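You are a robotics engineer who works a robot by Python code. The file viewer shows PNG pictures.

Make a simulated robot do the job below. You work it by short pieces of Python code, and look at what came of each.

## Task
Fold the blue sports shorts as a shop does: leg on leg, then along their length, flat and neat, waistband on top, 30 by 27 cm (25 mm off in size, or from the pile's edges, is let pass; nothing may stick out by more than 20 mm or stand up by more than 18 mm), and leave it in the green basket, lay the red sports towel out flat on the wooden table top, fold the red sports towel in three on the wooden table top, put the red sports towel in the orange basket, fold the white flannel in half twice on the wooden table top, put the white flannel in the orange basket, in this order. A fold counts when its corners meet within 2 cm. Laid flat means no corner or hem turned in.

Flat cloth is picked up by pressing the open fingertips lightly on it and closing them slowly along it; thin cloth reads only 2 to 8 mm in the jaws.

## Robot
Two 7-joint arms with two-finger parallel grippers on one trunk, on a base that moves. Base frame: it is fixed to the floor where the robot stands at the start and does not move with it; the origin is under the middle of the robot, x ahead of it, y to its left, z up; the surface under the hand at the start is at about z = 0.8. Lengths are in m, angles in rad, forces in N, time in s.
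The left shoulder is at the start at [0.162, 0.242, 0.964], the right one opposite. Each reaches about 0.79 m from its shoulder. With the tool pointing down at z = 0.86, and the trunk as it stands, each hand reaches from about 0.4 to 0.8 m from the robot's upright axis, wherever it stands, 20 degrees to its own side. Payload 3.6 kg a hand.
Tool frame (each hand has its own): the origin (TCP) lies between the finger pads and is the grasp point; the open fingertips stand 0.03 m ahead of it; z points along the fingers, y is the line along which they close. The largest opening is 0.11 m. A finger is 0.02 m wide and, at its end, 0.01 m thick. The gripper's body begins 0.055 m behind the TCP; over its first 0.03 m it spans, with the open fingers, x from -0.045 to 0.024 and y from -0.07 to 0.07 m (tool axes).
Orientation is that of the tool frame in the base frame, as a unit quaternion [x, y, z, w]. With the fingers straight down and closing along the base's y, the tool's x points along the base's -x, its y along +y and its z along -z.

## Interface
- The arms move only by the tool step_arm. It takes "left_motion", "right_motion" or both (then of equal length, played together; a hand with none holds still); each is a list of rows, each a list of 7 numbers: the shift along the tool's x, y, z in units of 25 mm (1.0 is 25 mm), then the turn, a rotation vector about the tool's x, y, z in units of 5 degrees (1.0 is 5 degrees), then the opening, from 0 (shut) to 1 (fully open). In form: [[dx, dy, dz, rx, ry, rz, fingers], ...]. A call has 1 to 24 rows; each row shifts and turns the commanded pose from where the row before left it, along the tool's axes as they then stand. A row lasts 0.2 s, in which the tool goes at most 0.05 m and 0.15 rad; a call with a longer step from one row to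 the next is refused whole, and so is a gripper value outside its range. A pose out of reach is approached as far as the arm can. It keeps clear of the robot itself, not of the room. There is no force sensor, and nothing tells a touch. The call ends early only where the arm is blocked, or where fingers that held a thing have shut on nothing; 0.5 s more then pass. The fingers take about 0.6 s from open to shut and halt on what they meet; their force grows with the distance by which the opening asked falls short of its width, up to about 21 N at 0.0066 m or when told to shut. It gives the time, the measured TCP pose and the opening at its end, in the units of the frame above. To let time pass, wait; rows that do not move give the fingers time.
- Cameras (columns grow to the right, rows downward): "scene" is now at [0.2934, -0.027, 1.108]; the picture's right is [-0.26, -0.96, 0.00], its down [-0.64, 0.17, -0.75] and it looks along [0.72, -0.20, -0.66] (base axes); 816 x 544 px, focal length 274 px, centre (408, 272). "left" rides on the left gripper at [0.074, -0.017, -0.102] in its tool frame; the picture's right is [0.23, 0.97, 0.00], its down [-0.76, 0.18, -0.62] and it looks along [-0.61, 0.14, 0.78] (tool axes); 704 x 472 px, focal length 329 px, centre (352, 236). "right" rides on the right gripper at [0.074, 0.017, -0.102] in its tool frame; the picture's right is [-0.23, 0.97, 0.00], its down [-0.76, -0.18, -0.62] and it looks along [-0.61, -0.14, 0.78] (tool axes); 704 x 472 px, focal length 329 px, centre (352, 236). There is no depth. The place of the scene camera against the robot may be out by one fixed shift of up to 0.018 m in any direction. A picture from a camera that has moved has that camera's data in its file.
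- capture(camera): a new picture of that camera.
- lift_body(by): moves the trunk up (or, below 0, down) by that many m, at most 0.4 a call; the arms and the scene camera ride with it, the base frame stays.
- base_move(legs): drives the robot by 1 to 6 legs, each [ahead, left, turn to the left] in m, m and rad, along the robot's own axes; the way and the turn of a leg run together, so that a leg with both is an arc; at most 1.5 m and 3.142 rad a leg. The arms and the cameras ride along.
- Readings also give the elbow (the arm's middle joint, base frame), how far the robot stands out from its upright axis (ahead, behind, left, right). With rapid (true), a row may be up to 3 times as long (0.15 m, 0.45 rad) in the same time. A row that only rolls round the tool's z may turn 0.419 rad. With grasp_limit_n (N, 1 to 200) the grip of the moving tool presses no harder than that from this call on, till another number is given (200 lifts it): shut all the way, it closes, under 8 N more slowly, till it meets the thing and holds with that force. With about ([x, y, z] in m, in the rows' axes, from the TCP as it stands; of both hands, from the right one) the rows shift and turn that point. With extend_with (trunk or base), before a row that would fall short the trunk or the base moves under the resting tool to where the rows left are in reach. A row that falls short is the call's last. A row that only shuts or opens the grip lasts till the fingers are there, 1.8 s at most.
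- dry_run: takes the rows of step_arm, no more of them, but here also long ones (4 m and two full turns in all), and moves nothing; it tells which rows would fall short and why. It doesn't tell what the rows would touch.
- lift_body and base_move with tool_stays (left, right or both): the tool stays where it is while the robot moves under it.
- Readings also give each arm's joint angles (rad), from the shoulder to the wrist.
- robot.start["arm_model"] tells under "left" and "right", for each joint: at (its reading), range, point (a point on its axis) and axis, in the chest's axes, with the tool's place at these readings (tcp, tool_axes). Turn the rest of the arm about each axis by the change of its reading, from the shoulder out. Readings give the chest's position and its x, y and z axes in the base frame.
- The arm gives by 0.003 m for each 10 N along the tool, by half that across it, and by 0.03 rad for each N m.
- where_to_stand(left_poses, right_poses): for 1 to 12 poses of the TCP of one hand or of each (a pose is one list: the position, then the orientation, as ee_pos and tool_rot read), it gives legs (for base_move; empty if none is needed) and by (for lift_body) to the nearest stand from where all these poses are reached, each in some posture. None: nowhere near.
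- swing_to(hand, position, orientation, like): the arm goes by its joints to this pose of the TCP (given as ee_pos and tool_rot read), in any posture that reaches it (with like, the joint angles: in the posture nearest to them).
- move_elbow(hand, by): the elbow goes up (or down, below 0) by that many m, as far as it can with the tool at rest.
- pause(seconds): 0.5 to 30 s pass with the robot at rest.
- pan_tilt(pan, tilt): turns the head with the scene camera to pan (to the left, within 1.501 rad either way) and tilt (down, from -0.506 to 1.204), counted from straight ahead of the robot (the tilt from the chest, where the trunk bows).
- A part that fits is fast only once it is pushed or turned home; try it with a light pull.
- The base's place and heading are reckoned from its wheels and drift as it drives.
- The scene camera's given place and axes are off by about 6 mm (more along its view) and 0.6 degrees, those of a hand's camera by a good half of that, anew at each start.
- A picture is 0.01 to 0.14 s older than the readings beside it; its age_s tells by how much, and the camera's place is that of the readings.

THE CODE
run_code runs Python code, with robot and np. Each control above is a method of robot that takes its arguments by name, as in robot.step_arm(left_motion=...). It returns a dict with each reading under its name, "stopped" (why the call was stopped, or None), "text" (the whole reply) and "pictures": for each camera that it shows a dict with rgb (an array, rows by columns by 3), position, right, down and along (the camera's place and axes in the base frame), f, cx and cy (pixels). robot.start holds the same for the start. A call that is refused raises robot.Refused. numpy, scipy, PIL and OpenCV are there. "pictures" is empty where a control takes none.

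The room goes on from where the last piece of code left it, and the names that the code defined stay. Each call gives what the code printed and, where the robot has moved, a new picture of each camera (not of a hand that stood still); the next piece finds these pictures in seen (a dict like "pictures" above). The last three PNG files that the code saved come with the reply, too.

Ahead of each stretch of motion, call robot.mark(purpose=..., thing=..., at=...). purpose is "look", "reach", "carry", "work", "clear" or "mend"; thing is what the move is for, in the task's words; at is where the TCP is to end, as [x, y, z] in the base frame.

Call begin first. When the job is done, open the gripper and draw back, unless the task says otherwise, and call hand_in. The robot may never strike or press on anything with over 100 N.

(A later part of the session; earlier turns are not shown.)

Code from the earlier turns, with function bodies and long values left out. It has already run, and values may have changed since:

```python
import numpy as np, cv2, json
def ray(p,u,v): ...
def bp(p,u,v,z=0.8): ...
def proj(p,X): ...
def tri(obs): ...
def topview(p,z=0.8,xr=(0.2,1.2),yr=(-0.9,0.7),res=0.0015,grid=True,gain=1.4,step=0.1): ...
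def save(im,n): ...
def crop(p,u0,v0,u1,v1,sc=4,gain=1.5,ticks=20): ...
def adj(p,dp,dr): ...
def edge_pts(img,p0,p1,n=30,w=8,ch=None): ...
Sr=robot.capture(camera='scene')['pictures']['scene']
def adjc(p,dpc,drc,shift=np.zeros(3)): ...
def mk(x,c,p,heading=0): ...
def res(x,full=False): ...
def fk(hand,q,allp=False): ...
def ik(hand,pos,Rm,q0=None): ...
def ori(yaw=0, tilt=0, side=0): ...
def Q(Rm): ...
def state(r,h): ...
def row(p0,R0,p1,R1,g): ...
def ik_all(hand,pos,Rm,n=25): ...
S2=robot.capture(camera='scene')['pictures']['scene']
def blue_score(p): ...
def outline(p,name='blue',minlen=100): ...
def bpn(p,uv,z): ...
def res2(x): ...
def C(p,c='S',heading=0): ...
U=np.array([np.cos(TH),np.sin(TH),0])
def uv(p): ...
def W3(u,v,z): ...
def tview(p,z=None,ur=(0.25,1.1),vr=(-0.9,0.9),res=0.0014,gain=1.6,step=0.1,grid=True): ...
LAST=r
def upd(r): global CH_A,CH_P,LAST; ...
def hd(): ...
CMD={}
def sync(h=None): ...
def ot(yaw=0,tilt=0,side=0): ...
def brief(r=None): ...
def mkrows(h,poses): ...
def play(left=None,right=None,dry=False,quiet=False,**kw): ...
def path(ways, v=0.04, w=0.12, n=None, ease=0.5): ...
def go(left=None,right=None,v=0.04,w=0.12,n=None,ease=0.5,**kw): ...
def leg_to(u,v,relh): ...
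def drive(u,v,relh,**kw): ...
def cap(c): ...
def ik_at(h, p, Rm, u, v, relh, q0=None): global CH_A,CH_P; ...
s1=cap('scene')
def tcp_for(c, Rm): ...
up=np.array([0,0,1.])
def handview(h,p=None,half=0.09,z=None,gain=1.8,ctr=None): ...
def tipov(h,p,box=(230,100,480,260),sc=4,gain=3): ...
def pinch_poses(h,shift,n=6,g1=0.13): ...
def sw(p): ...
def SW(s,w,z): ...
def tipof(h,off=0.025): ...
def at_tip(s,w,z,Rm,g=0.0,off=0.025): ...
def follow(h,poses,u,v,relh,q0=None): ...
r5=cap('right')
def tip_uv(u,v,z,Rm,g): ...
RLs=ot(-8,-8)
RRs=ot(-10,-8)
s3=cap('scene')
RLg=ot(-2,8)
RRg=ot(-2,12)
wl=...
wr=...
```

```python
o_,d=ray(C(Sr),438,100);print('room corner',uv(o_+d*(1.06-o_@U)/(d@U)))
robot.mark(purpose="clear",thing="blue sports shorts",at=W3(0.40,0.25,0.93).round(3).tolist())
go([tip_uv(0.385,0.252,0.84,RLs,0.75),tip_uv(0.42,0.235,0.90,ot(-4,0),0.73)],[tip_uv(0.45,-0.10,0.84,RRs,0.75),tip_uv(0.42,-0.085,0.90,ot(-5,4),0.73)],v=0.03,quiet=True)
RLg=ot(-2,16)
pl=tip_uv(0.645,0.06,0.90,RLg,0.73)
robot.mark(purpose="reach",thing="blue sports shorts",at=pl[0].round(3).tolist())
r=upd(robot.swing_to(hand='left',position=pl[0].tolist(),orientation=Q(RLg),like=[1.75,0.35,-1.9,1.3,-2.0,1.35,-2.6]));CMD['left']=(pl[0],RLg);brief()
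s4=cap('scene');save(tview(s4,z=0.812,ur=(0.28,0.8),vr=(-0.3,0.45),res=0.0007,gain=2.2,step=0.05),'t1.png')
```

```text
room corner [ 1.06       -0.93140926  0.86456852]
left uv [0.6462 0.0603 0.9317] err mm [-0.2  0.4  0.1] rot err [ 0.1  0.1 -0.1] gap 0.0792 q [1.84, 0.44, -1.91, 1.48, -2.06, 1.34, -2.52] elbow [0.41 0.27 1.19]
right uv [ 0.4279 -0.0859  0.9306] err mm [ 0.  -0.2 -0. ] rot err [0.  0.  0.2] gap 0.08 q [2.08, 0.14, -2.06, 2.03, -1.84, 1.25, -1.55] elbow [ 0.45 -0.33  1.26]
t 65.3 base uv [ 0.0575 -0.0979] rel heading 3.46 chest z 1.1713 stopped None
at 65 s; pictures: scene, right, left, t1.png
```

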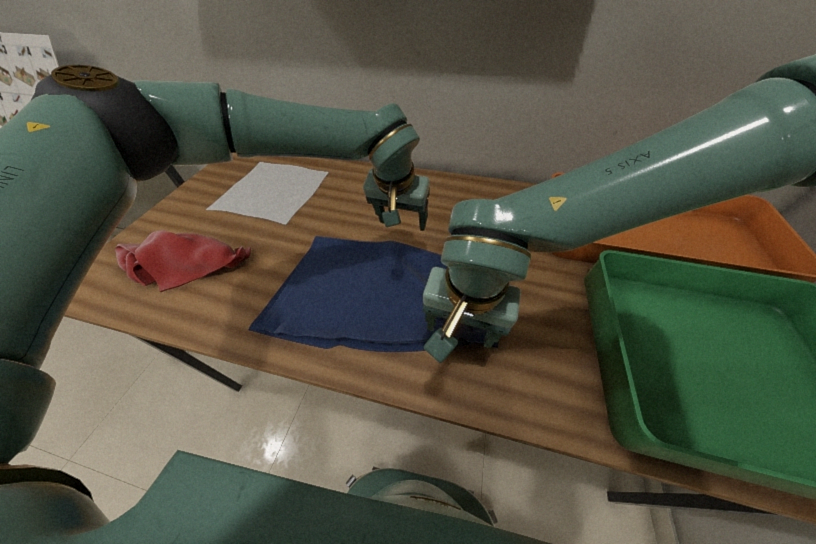

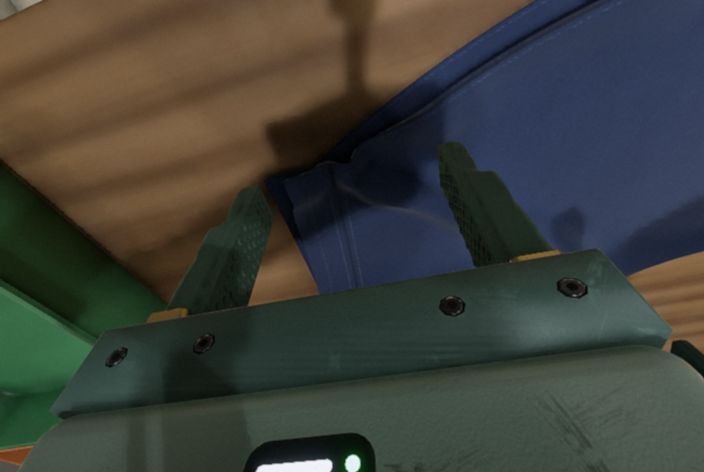

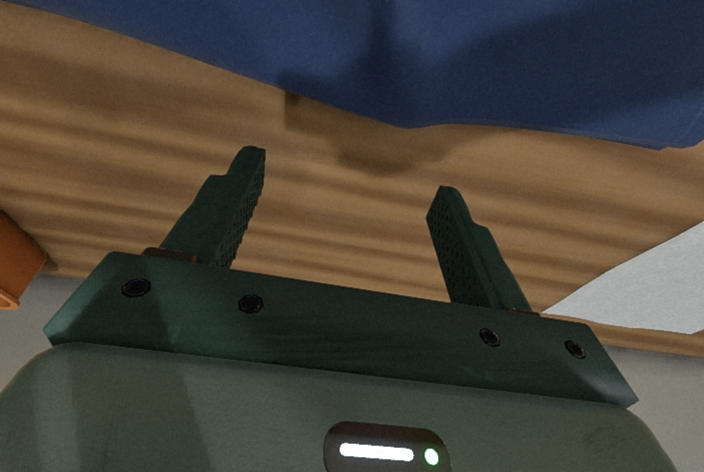

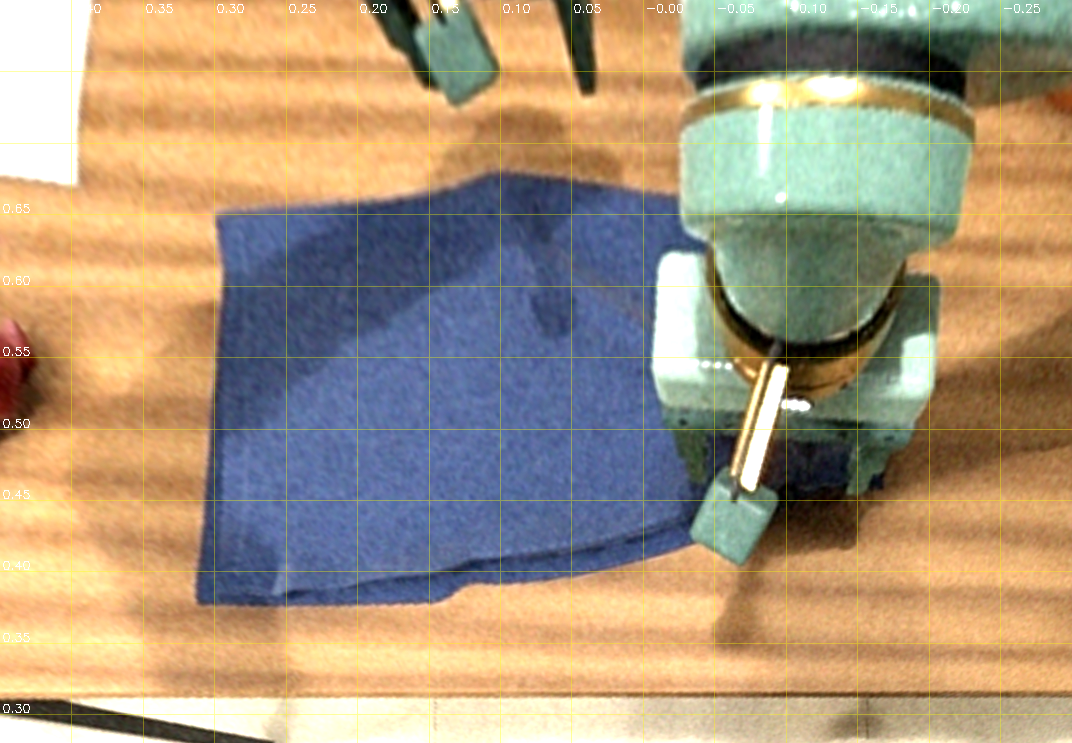

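```python
def bearing(p,u,v):
    o_,d=ray(p,u,v);return uv(o_)[:2],uv(d)[:2]/np.linalg.norm(d[:2])
B=[bearing(C(Sr),437.5,100),bearing(C(S2),760,192),bearing(s1,770,140),bearing(r5,100,320)]
A=np.zeros((2,2));b=np.zeros(2)
for o_,d in B[:3]:
    M=np.eye(2)-np.outer(d,d);A+=M;b+=M@o_
print(np.linalg.solve(A,b),[ (o_+d*(1.06-o_[0])/d[0]).round(3) for o_,d in B])
save(crop(s4,560,400,816,544,4,2.5),'a.png')
print([uv(bp(s4,*a,0)).round(3) for a in((652,500),(672,540),(610,497))])
l7=cap('left');r7=cap('right')
save(np.hstack([handview('left',l7,0.1,0.815,ctr=(0.64,0.06)),handview('right',r7,0.15,0.812,ctr=(0.46,-0.05))]),'h.png')
print(LAST['stands out'])
```

```text
[ 1.07641933 -0.93427691] [array([ 1.06 , -0.928]), array([ 1.06 , -0.907]), array([ 1.06 , -0.908]), array([ 1.06 , -0.964])]
[array([ 0.397, -0.913,  0.   ]), array([ 0.298, -0.949, -0.   ]), array([ 0.368, -0.768,  0.   ])]
[0.63, 0.31, 0.43, 0.33]
at 65 s; pictures: a.png, h.png
```

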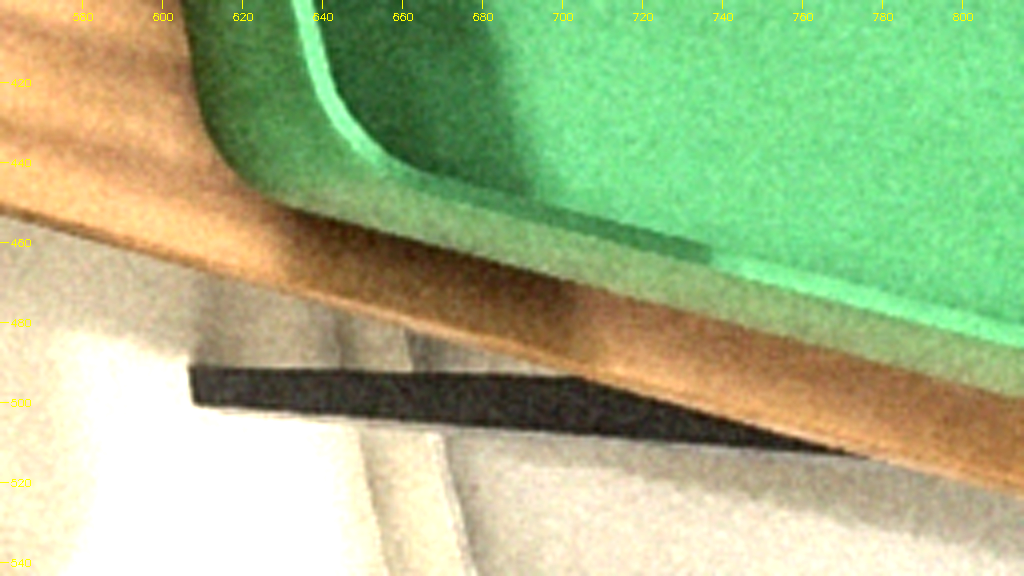

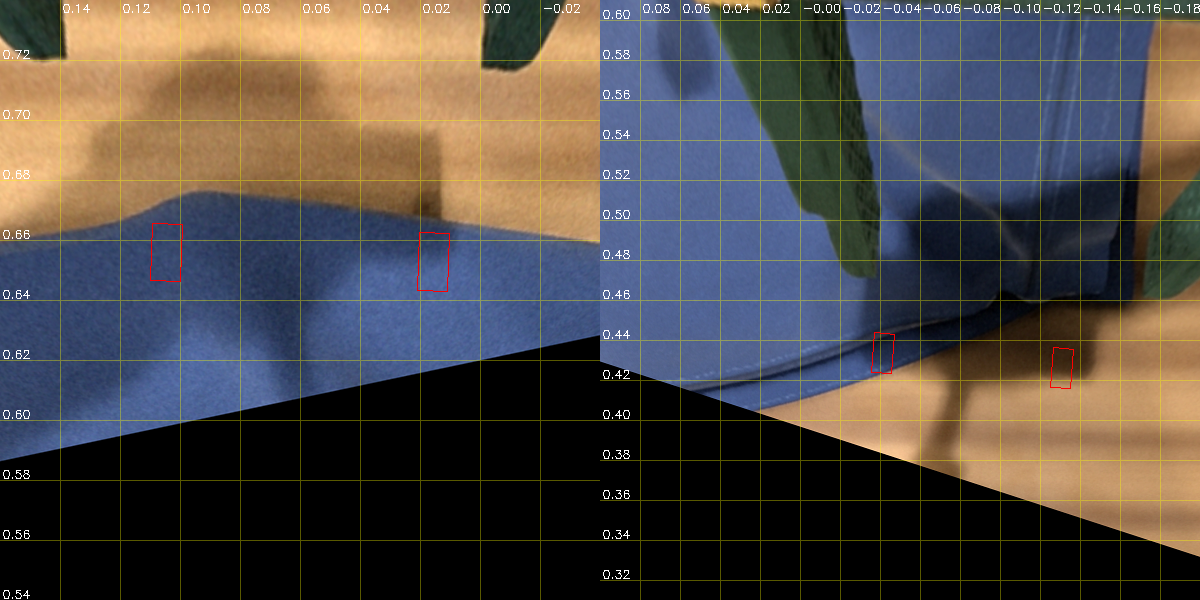

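```python
RRg=ot(-7,18)
wl=[tip_uv(0.65,0.05,0.88,RLg,0.73),tip_uv(0.651,0.047,0.835,RLg,0.73)]
wr=[tip_uv(0.41,0.02,0.885,ot(-6,14),0.73),tip_uv(0.405,0.058,0.832,RRg,0.73)]
r=go(wl,wr,v=0.03,dry=True)
robot.mark(purpose="reach",thing="blue sports shorts",at=wr[-1][0].round(3).tolist())
if 'every row' in r['text']:
    go(wl,wr,v=0.03)
    save(np.hstack([handview('left',None,0.08,0.815),handview('right',None,0.08,0.808)]),'h.png')
```

```text
DRY every row is in reach
left uv [0.6523 0.0476 0.867 ] err mm [-0.   0.6  0.4] rot err [-0.1  0.1  0. ] gap 0.0792 q [1.71, 0.37, -1.92, 1.37, -2.11, 1.23, -2.47] elbow [0.42 0.25 1.15]
right uv [0.4058 0.0581 0.8642] err mm [0.5 0.1 0.6] rot err [0.  0.2 0.1] gap 0.08 q [1.83, -0.38, -2.05, 1.59, -2.18, 1.46, -1.35] elbow [ 0.42 -0.18  1.18]
t 67.2 base uv [ 0.0575 -0.0979] rel heading 3.46 chest z 1.1717 stopped None
Traceback (most recent call last):
  File "code46", line 9, in <module>
    save(np.hstack([handview('left',None,0.08,0.815),handview('right',None,0.08,0.808)]),'h.png')
         ~~~~~~~~~^^^^^^^^^^^^^^^^^^^^^^^^^^^^^^^^^^^^^^^^^^^^^^^^^^^^^^^^^^^^^^^^^^^^^^
ValueError: all the input array dimensions except for the concatenation axis must match exactly, but along dimension 0, the array at index 0 has size 600 and the array at index 1 has size 601
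at 67 s; pictures: scene, right, left
```

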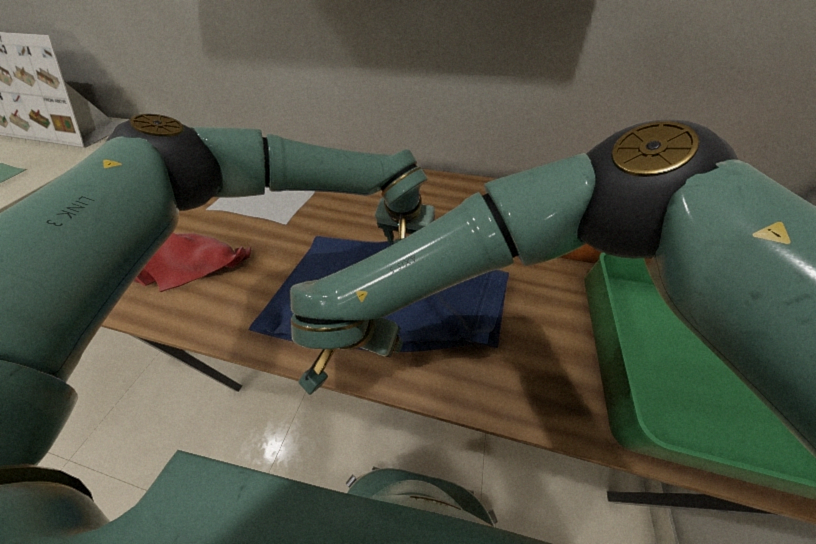

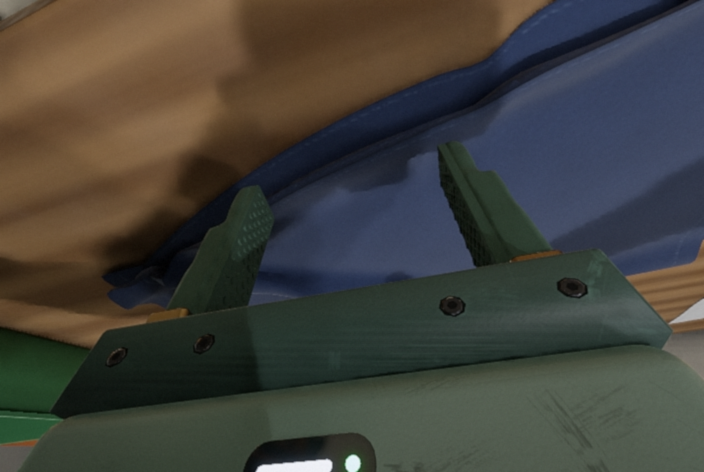

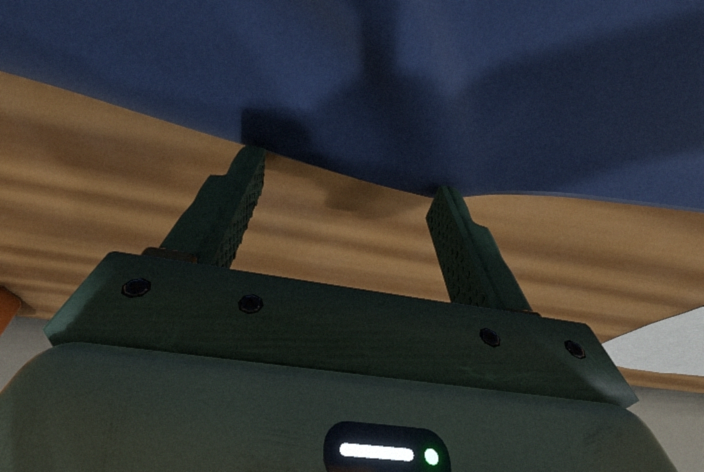

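```python
def hs(*ims):
    h=min(i.shape[0] for i in ims);return np.hstack([i[:h] for i in ims])
save(hs(handview('left',None,0.08,0.815,2.2),handview('right',None,0.08,0.806,2.4)),'h.png')
```

```text
at 67 s; pictures: h.png
```

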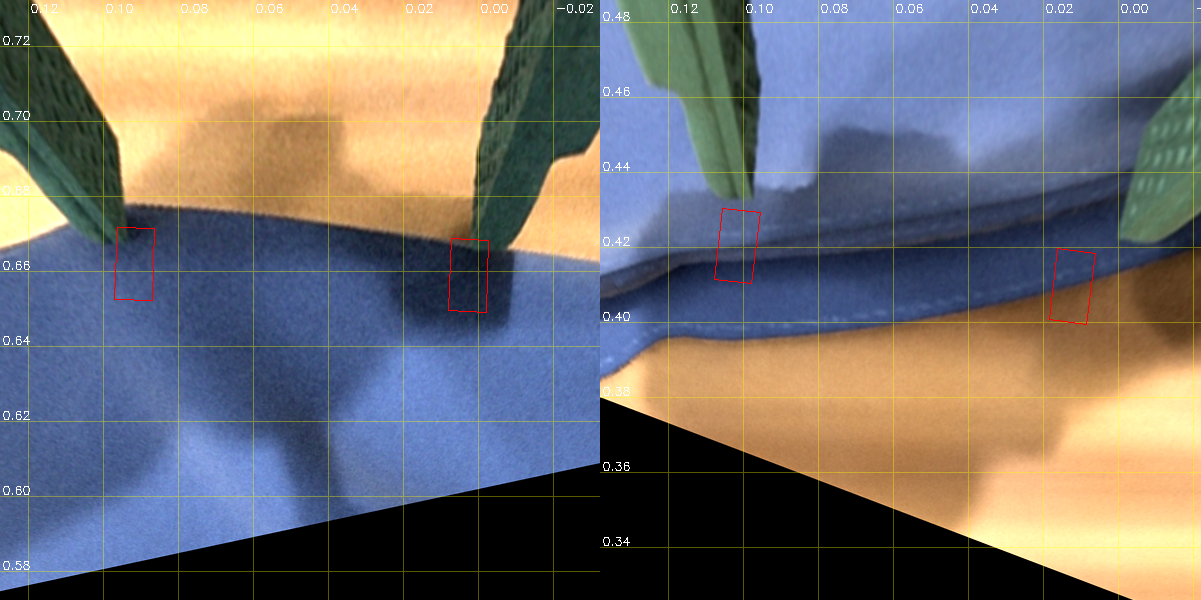

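```python
RLg=ot(-3,16);RRg=ot(8,18)
wl=[tip_uv(0.648,0.047,0.822,RLg,0.73),tip_uv(0.648,0.047,0.8085,RLg,0.73)]
wr=[tip_uv(0.412,0.058,0.82,RRg,0.73),tip_uv(0.412,0.058,0.803,RRg,0.73)]
r=go(wl,wr,v=0.008,dry=True)
if 'every row' in r['text']: go(wl,wr,v=0.008)
```

```text
DRY every row is in reach
left uv [0.6487 0.0459 0.8423] err mm [-0.7 -1.   2.2] rot err [-0.3  0.4 -0.2] gap 0.0792 q [1.66, 0.36, -1.93, 1.35, -2.13, 1.18, -2.46] elbow [0.42 0.25 1.14]
right uv [0.4124 0.0583 0.8357] err mm [0.1 0.3 1.1] rot err [-0.1  0.1 -0.1] gap 0.08 q [1.76, -0.35, -2.09, 1.59, -2.27, 1.36, -1.54] elbow [ 0.43 -0.19  1.16]
t 68.5 base uv [ 0.0575 -0.0979] rel heading 3.46 chest z 1.1699 stopped None
at 69 s; pictures: scene, right, left
```

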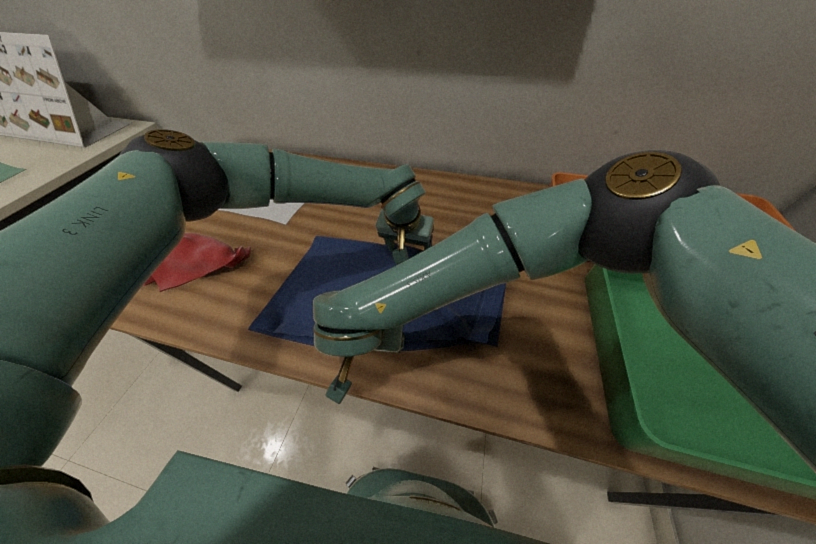

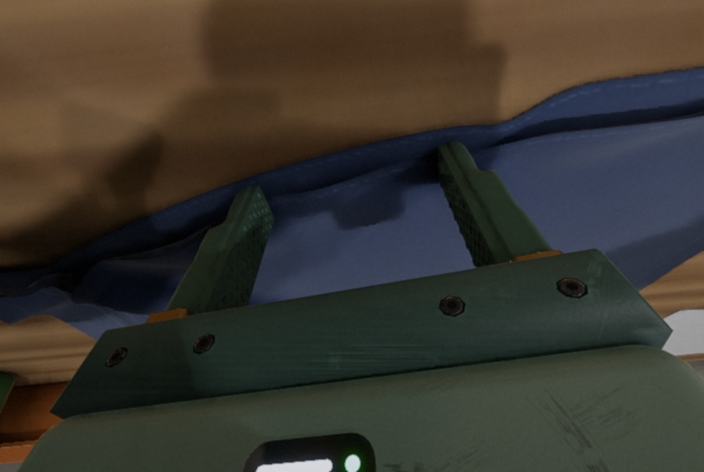

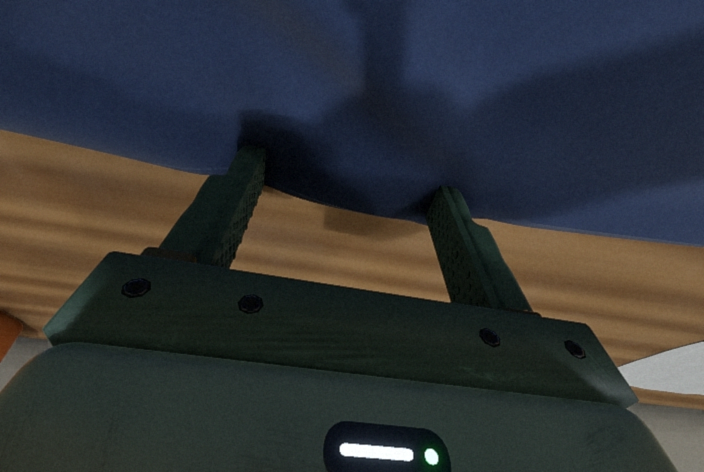

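```python
robot.mark(purpose="work",thing="blue sports shorts",at=CMD['right'][0].round(3).tolist())
pL,RL=CMD['left'];pR,RR=CMD['right'];pR=pR-up*0.0022;pL=pL-up*0.0003
gs=[0.73,0.66,0.59,0.52,0.45,0.38,0.31,0.24,0.17,0.0,0.0]
play([(pL,RL,g) for g in gs],[(pR,RR,g) for g in gs])
l3=cap('left');r3=cap('right')
save(np.vstack([tipov('left',l3,(230,70,480,230)),tipov('right',r3,(230,70,480,230))]),'a.png')
```

```text
left uv [0.6489 0.0465 0.8412] err mm [-0.4 -0.5  1.4] rot err [ 0.2  0.1 -0.2] gap 0.0046 q [1.66, 0.35, -1.94, 1.35, -2.13, 1.19, -2.46] elbow [0.42 0.25 1.13]
right uv [0.4126 0.0576 0.8349] err mm [ 0.4 -0.4  2.5] rot err [-0.   0.1  0.2] gap 0.0092 q [1.76, -0.34, -2.09, 1.6, -2.27, 1.36, -1.54] elbow [ 0.43 -0.19  1.16]
t 73.0 base uv [ 0.0575 -0.0979] rel heading 3.46 chest z 1.1699 stopped None
at 73 s; pictures: scene, right, left, a.png
```

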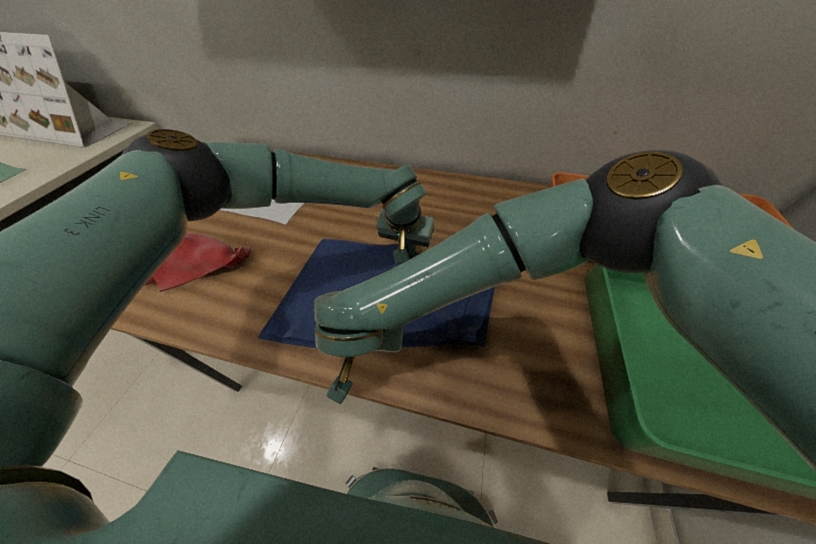

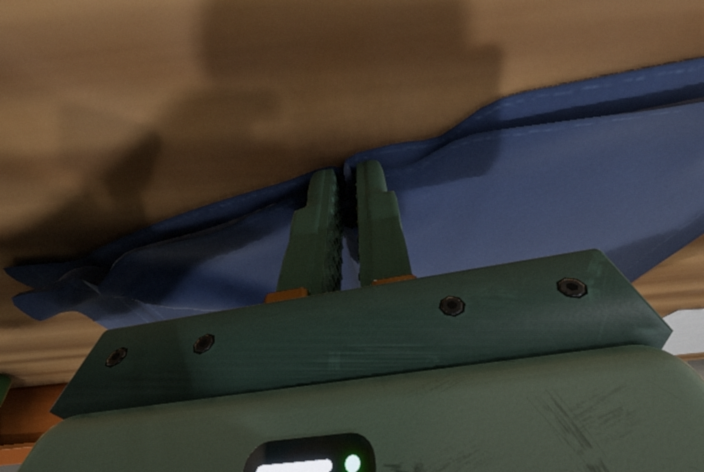

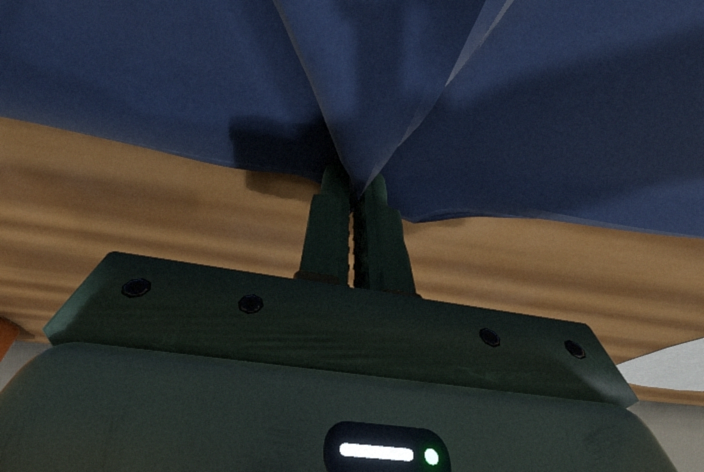

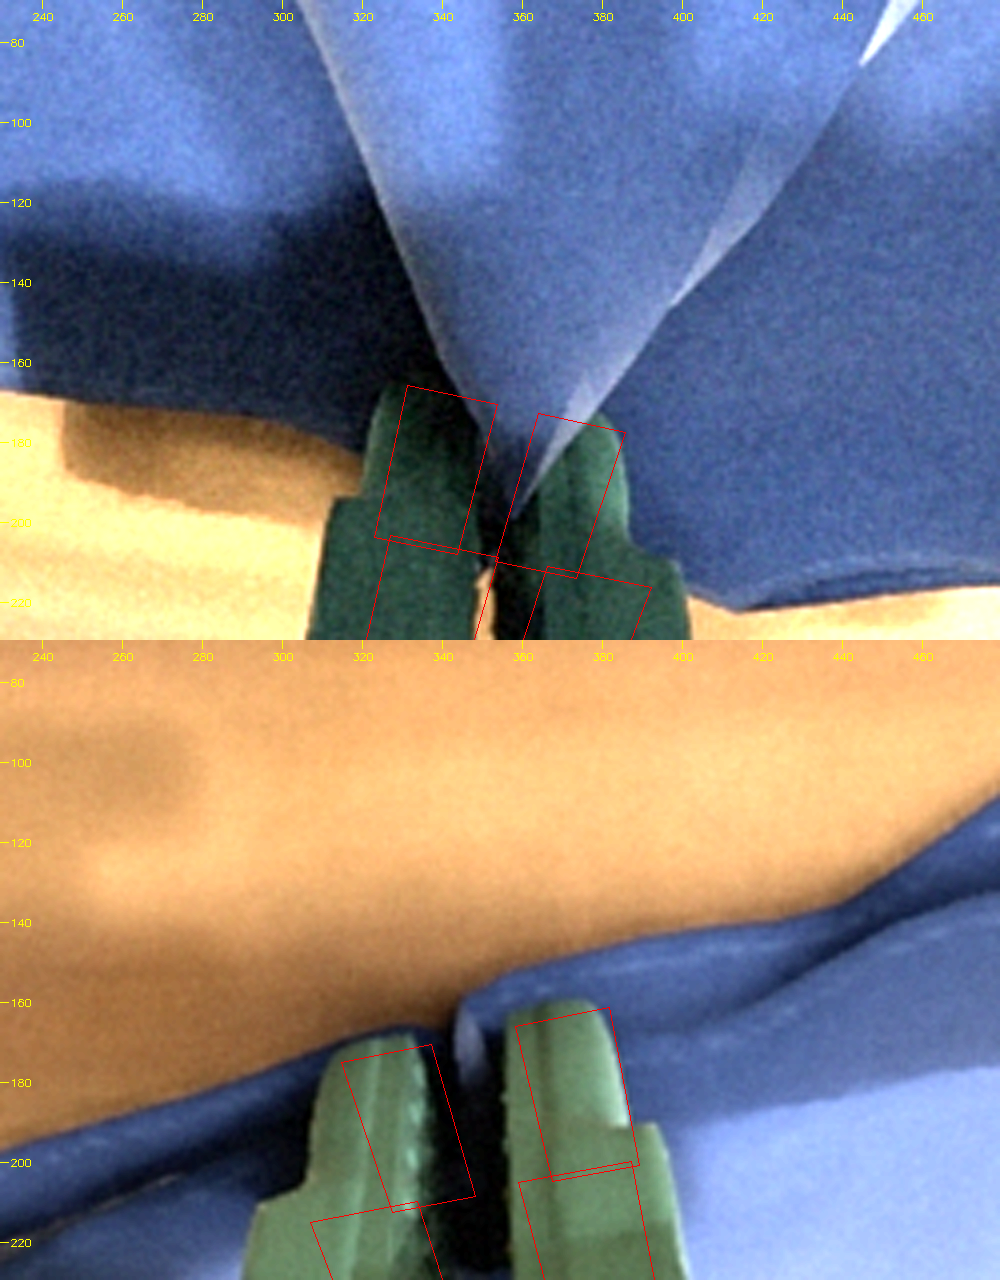

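```python
pL,RL=CMD['left'];pR,RR=CMD['right']
robot.mark(purpose="carry",thing="blue sports shorts",at=(pR+up*0.35).round(3).tolist())
RR2=ot(0,14)
go([(pL+up*0.07,RL,0)],[(pR+up*0.07,RR2,0)],v=0.018)
l3=cap('left');r3=cap('right')
save(crop(r3,150,0,560,260,3,2.6),'a.png')
```

```text
left uv [0.6486 0.0473 0.9101] err mm [-0.7  0.4  0.3] rot err [ 0.3  0.2 -0.2] gap 0.0042 q [1.8, 0.39, -1.92, 1.44, -2.07, 1.3, -2.51] elbow [0.42 0.26 1.18]
right uv [0.4128 0.0583 0.9034] err mm [0.6 0.3 1. ] rot err [0.1 0.1 0.2] gap 0.0088 q [1.89, -0.3, -1.94, 1.62, -2.1, 1.48, -1.57] elbow [ 0.43 -0.2   1.2 ]
t 74.4 base uv [ 0.0575 -0.0979] rel heading 3.46 chest z 1.17 stopped None
at 75 s; pictures: scene, right, left, a.png
```

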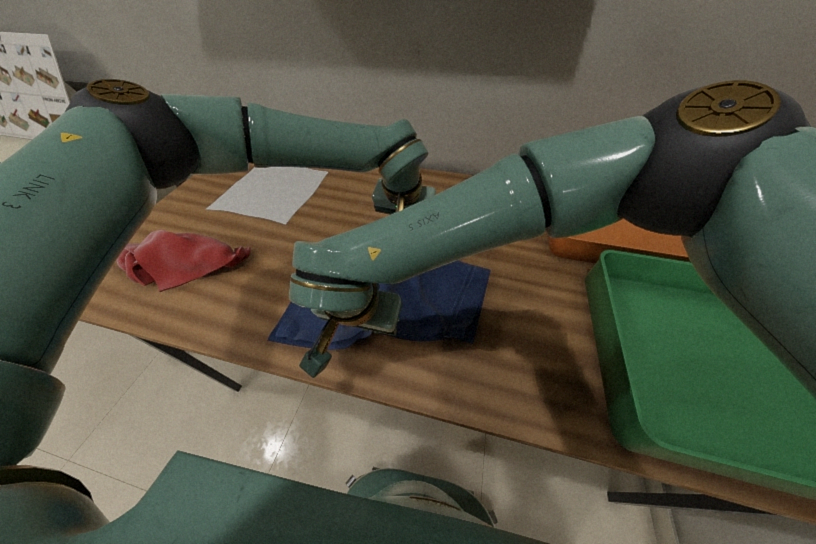

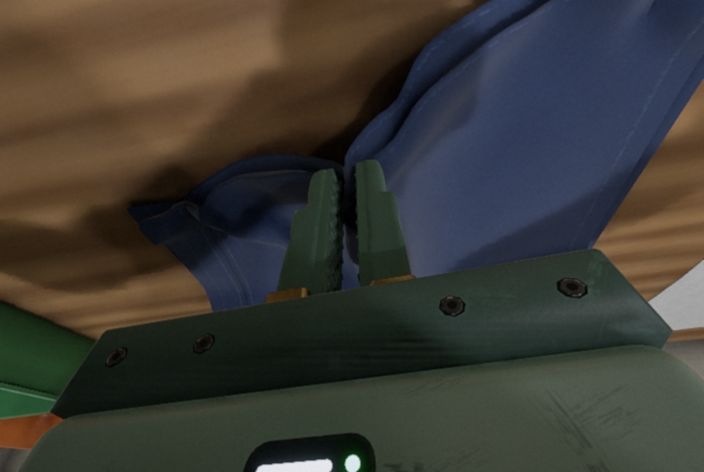

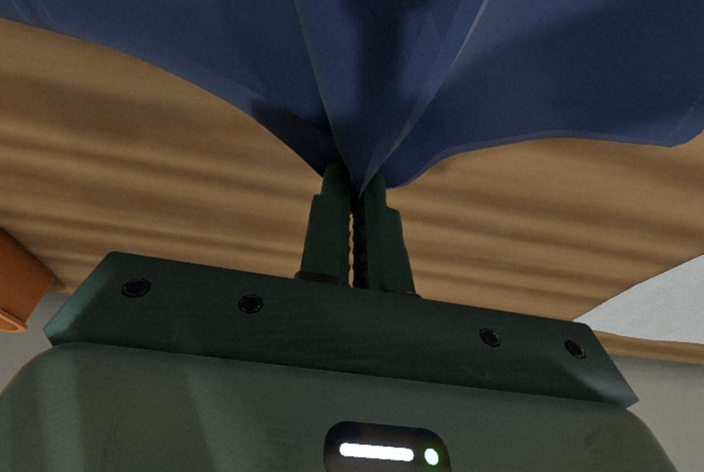

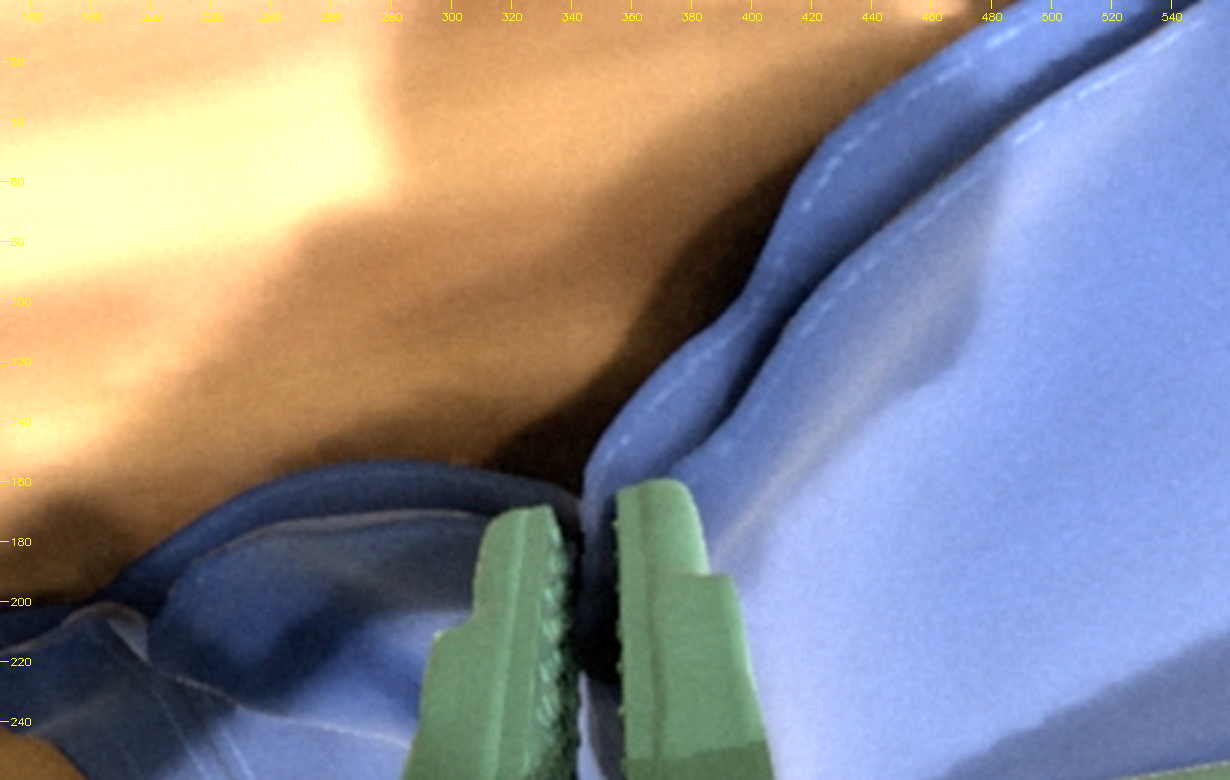

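```python
def tipc(h):
    p,Rm=CMD[h];return uv(p+Rm[:,2]*0.03)
def T(u,v,z,Rm,g=0.0): return (W3(u,v,z)-Rm[:,2]*0.03,Rm,g)
a,b=tipc('left'),tipc('right');print(a,b)
bu,bv=uv(LAST['robot x, y, heading'][:2])
def plan(du,dv):
    # du,dv: planned stand minus present stand
    ZF=0.803;uL=a[0]-0.007-du;uR=b[0]-0.007-du;off=b[1]-a[1]
    lift_l=[T(a[0]-0.005,a[1],1.05,ot(-3,20)),T(uL,a[1]-0.06,1.14,ot(-3,22)),T(uL,-0.655-dv,1.16,ot(-3,22))]
    lift_r=[T(b[0]-0.005,b[1],1.045,ot(-2,8)),T(uR,b[1]-0.06,1.135,ot(-2,2)),T(uR,-0.655+off-dv,1.155,ot(-2,0))]
    lay_l=[T(uL,v-dv,ZF+h,ot(-3,t,-s)) for v,h,t,s in((-0.652,0.25,22,0),(-0.56,0.14,20,8),(-0.455,0.03,16,14))]
    lay_r=[T(uR,v+off-dv,ZF+h-0.005,ot(-2,t,-s)) for v,h,t,s in((-0.652,0.25,0,0),(-0.56,0.14,2,8),(-0.455,0.03,5,14))]
    return lift_l,lift_r,lay_l,lay_r
for ub,vb in((0.085,-0.52),(0.10,-0.52),(0.085,-0.55)):
    ll,lr,dl,dr=plan(ub-bu,vb-bv);print(ub,vb);go(ll+dl,lr+dr,dry=True)
    print(follow('right',lr+dr,bu,bv,3.46))
```

```text
[0.65759944 0.04649691 0.88095637] [0.41949538 0.05803341 0.87331299]
0.085 -0.52
DRY left hand would fall short: row 13, 14 (row 13: joint 2 at its end (1 is at the shoulder); short by 0.011 m and 0.0 rad; another posture of the arm reaches the last pose; with extend_with the robot looks for a place from which the rows are in reach)
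[([2.17, -0.21, -1.64, 1.56, -1.82, 1.76, -1.86], 0.0, 0.0, [0.42, -0.23, 1.29]), ([2.3, -0.01, -1.49, 1.67, -1.66, 1.94, -1.97], 0.0, 0.0, [0.41, -0.29, 1.34]), ([2.37, 0.71, -1.49, 2.16, -1.6, 2.1, -2.25], 0.0, 0.0, [0.36, -0.5, 1.32]), ([2.13, 0.73, -1.58, 2.36, -1.77, 1.87, -2.02], 0.0, 0.0, [0.39, -0.51, 1.26]), ([1.92, 0.25, -1.77, 2.17, -2.04, 1.8, -1.72], 0.0, 0.0, [0.46, -0.37, 1.22]), ([1.7, -0.21, -1.95, 1.67, -2.16, 1.76, -1.69], 0.0, 0.0, [0.44, -0.23, 1.15])]
0.1 -0.52
DRY right hand would fall short: row 19, 20, 21, 22, 23, 24 (row 19: the arm would meet the robot's body; short by 0.018 m and 0.017 rad; another posture of the arm reaches the last pose; with extend_with the robot looks for a place from which the rows are in reach)
[([2.17, -0.21, -1.64, 1.56, -1.82, 1.76, -1.86], 0.0, 0.0, [0.42, -0.23, 1.29]), ([2.3, -0.01, -1.46, 1.71, -1.66, 1.93, -1.92], 0.0, 0.0, [0.41, -0.29, 1.34]), ([2.36, 0.71, -1.44, 2.2, -1.59, 2.1, -2.2], 0.0, 0.0, [0.36, -0.51, 1.32]), ([2.12, 0.73, -1.54, 2.41, -1.76, 1.88, -1.97], 0.0, 0.0, [0.39, -0.51, 1.26]), ([1.91, 0.24, -1.75, 2.21, -2.05, 1.81, -1.67], 0.0, 0.0, [0.46, -0.36, 1.22]), ([1.7, -0.22, -1.95, 1.71, -2.18, 1.77, -1.64], 0.0, 0.0, [0.44, -0.22, 1.14])]
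0.085 -0.55
DRY every row is in reach
[([2.17, -0.21, -1.64, 1.56, -1.82, 1.76, -1.86], 0.0, 0.0, [0.42, -0.23, 1.29]), ([2.3, -0.01, -1.49, 1.67, -1.66, 1.94, -1.97], 0.0, 0.0, [0.41, -0.29, 1.34]), ([2.35, 0.61, -1.47, 2.12, -1.6, 2.07, -2.18], 0.0, 0.0, [0.38, -0.48, 1.33]), ([2.12, 0.62, -1.56, 2.31, -1.77, 1.85, -1.95], 0.0, 0.0, [0.41, -0.48, 1.27]), ([1.92, 0.15, -1.77, 2.08, -2.01, 1.78, -1.71], 0.0, 0.0, [0.46, -0.34, 1.22]), ([1.71, -0.31, -1.96, 1.54, -2.11, 1.74, -1.72], 0.0, 0.0, [0.43, -0.2, 1.15])]
at 75 s; pictures: scene
```

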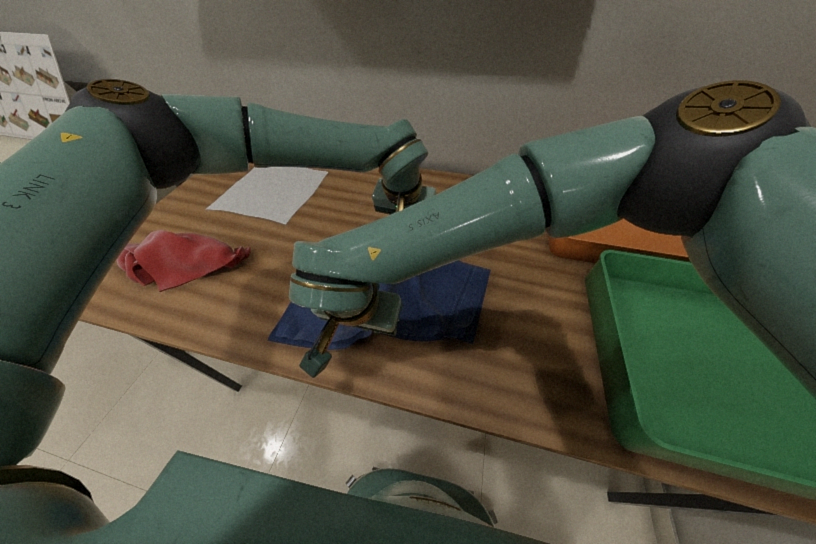

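```python
def plan(du,dv,LE=36):
    ZF=0.803;uL=a[0]-0.007-du;uR=b[0]-0.007-du;off=b[1]-a[1]
    lift_l=[T(a[0]-0.005,a[1],1.05,ot(-3,20)),T(uL,a[1]-0.07,1.135,ot(-3,20,-14)),T(uL,-0.655-dv,1.15,ot(-3,18,-LE))]
    lift_r=[T(b[0]-0.005,b[1],1.045,ot(-2,8)),T(uR,b[1]-0.07,1.13,ot(-2,2,-14)),T(uR,-0.655+off-dv,1.145,ot(-2,0,-LE))]
    lay_l=[T(uL,v-dv,ZF+h,ot(-3,t,-s)) for v,h,t,s in((-0.655,0.25,18,LE),(-0.56,0.14,18,LE-4),(-0.455,0.03,16,14))]
    lay_r=[T(uR,v+off-dv,ZF+h-0.005,ot(-2,t,-s)) for v,h,t,s in((-0.655,0.25,0,LE),(-0.56,0.14,0,LE-4),(-0.455,0.03,0,14))]
    return lift_l,lift_r,lay_l,lay_r
for ub,vb in((0.075,-0.50),(0.06,-0.50),(0.075,-0.52),(0.06,-0.47)):
    ll,lr,dl,dr=plan(ub-bu,vb-bv);print(ub,vb);go(ll+dl,lr+dr,dry=True)
    print([(x[0],round(x[3][1]-bv+vb,3)) for x in follow('right',lr+dr,bu,bv,3.46)][2:])
```

```text
0.075 -0.5
DRY every row is in reach
[([2.65, 0.29, -1.95, 2.02, -1.68, 2.34, -2.51], np.float64(-0.792)), ([2.37, 0.27, -1.96, 2.14, -1.77, 2.16, -2.18], np.float64(-0.782)), ([2.04, -0.02, -1.97, 1.9, -1.87, 2.0, -1.94], np.float64(-0.692)), ([1.72, -0.13, -1.97, 1.68, -2.06, 1.69, -1.76], np.float64(-0.652))]
0.06 -0.5
DRY every row is in reach
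[([2.65, 0.27, -1.99, 1.97, -1.7, 2.32, -2.56], np.float64(-0.782)), ([2.38, 0.26, -1.99, 2.09, -1.78, 2.15, -2.23], np.float64(-0.782)), ([2.05, -0.01, -1.99, 1.86, -1.87, 1.99, -1.99], np.float64(-0.692)), ([1.73, -0.13, -1.97, 1.64, -2.04, 1.69, -1.81], np.float64(-0.652))]
0.075 -0.52
DRY every row is in reach
[([2.63, 0.23, -1.93, 1.96, -1.67, 2.34, -2.5], np.float64(-0.792)), ([2.36, 0.21, -1.94, 2.08, -1.75, 2.16, -2.17], np.float64(-0.782)), ([2.04, -0.08, -1.97, 1.83, -1.85, 2.0, -1.95], np.float64(-0.692)), ([1.73, -0.2, -1.97, 1.6, -2.03, 1.69, -1.78], np.float64(-0.652))]
0.06 -0.47
DRY every row is in reach
[([2.69, 0.36, -2.04, 2.04, -1.72, 2.31, -2.59], np.float64(-0.782)), ([2.41, 0.35, -2.04, 2.17, -1.8, 2.13, -2.25], np.float64(-0.772)), ([2.07, 0.07, -2.01, 1.95, -1.89, 1.97, -1.97], np.float64(-0.692)), ([1.74, -0.04, -1.98, 1.75, -2.07, 1.67, -1.78], np.float64(-0.652))]
at 75 s; pictures: scene
```

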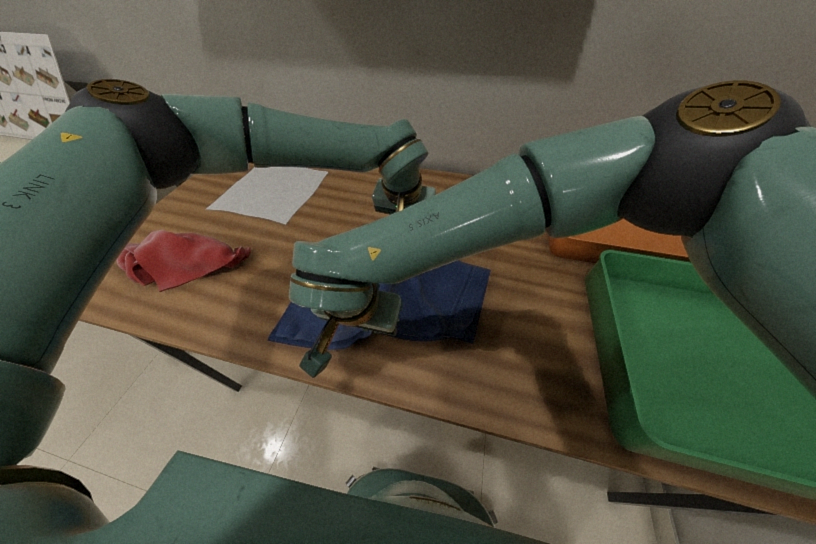

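```python
ll,lr,dl,dr=plan(0.06-bu,-0.49-bv)
robot.mark(purpose="carry",thing="blue sports shorts",at=lr[-1][0].round(3).tolist())
go(ll,lr,v=0.028)
print(LAST['stands out'])
```

```text
left uv [ 0.6413 -0.2457  1.1723] err mm [-0.3 -0.8 -0.8] rot err [0.2 0.1 0.1] gap 0.004 q [2.0, -0.17, -1.46, 0.82, -1.62, 1.33, -2.72] elbow [0.42 0.08 1.25]
right uv [ 0.4112 -0.2341  1.1694] err mm [ 0.6 -0.4  0.1] rot err [-0.   0.2  0.1] gap 0.0086 q [2.65, 0.3, -2.0, 2.0, -1.72, 2.33, -2.57] elbow [ 0.35 -0.39  1.4 ]
t 79.3 base uv [ 0.0575 -0.0979] rel heading 3.46 chest z 1.1714 stopped None
[0.62, 0.31, 0.3, 0.38]
at 79 s; pictures: scene, right, left
```

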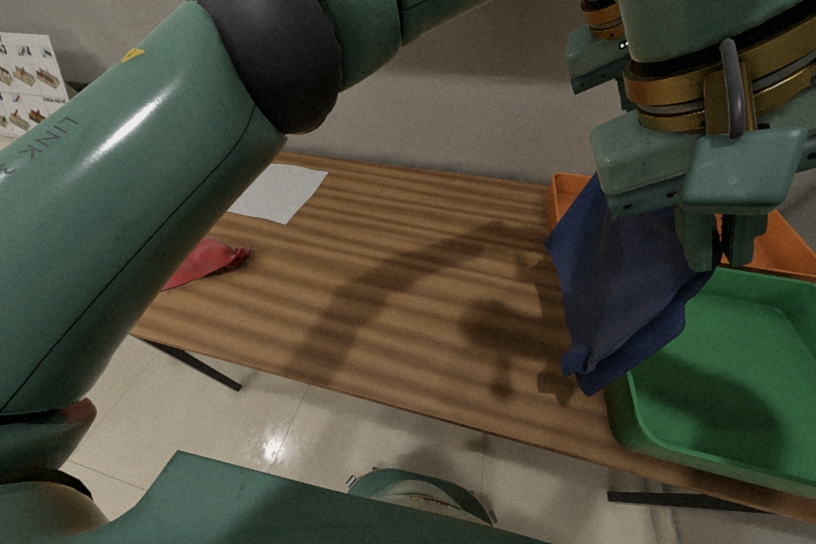

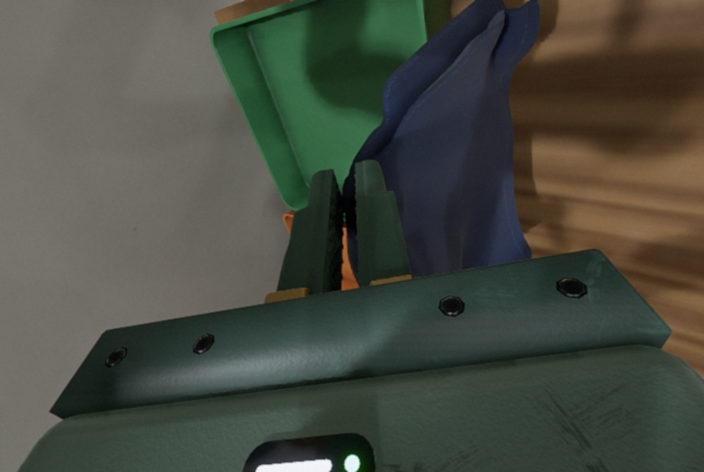

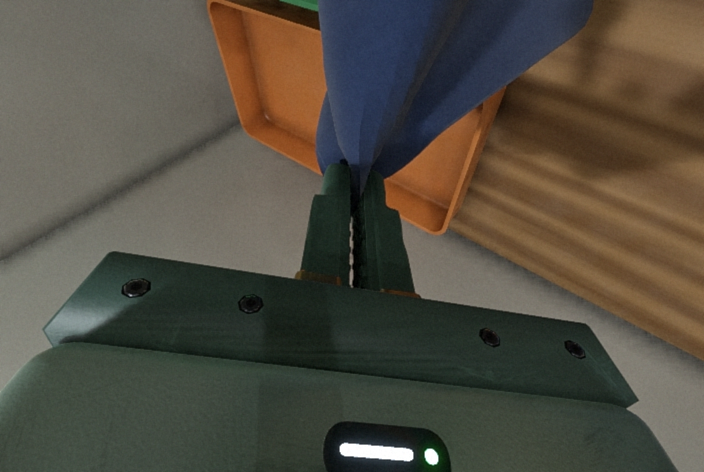

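```python
s5=cap('scene');r8=cap('right');l8=cap('left')
save(hs(crop(s5,520,170,740,420,3,2.6),crop(r8,330,0,560,270,3,2.4)),'a.png')
for nm,o in(('far hem',[(s5,545,243),(r8,531,257)]),('near',[(s5,586,397),(r8,537,2)]),('near2',[(s5,586,397),(r8,478,-2)]),('top',[(s5,580,372),(r8,504,10)])):
    X,e=tri(o);print(nm,uv(X).round(3),e)
```

```text
far hem [ 0.642 -0.223  0.919] [array([0.4, 1. ]), array([0.6, 1.6])]
near [ 0.371 -0.242  0.935] [array([ -9.8, -11. ]), array([-14.6, -15.6])]
near2 [ 0.381 -0.289  0.875] [array([5. , 2.7]), array([6.8, 1.9])]
top [ 0.384 -0.246  0.948] [array([3.5, 2.1]), array([5.5, 2.3])]
at 83 s; pictures: a.png
```

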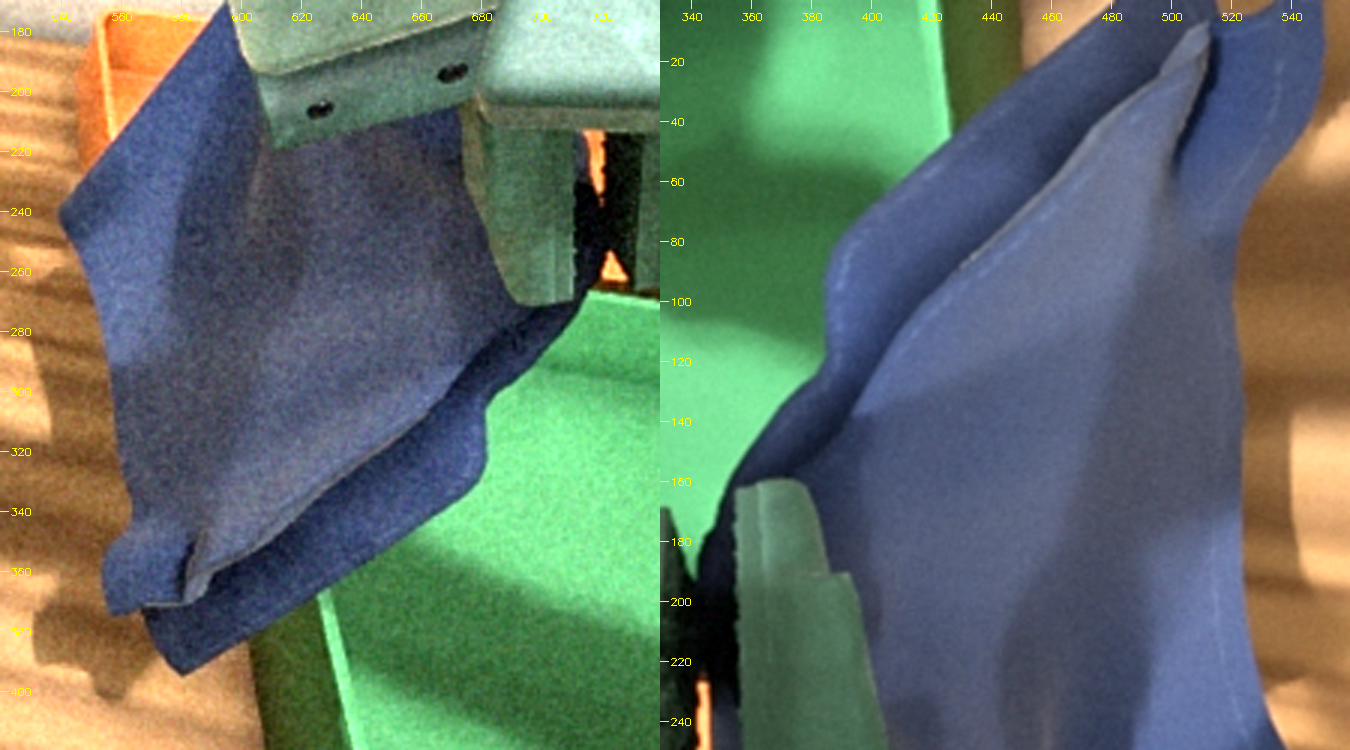

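```python
robot.mark(purpose="carry",thing="blue sports shorts",at=W3(0.41,-0.626,1.17).round(3).tolist())
drive(0.06,-0.485,3.46)
r=upd(robot.pan_tilt(pan=-0.12,tilt=0.95))
s5=cap('scene');save(tview(s5,z=0.8795,ur=(0.28,0.8),vr=(-0.85,-0.25),res=0.0007,gain=2,step=0.05),'t1.png')
print(LAST['stands out'])
```

```text
left uv [ 0.6404 -0.6204  1.1721] err mm [0. 0. 0.] rot err [0. 0. 0.] gap 0.004 q [2.0, -0.17, -1.46, 0.82, -1.62, 1.33, -2.72] elbow [ 0.42 -0.29  1.25]
right uv [ 0.411  -0.609   1.1694] err mm [0. 0. 0.] rot err [0. 0. 0.] gap 0.0086 q [2.65, 0.3, -2.0, 2.0, -1.72, 2.33, -2.57] elbow [ 0.35 -0.77  1.4 ]
t 85.9 base uv [ 0.0593 -0.4723] rel heading 3.46 chest z 1.1712 stopped None
[0.62, 0.31, 0.3, 0.38]
at 87 s; pictures: scene, right, left, t1.png
```

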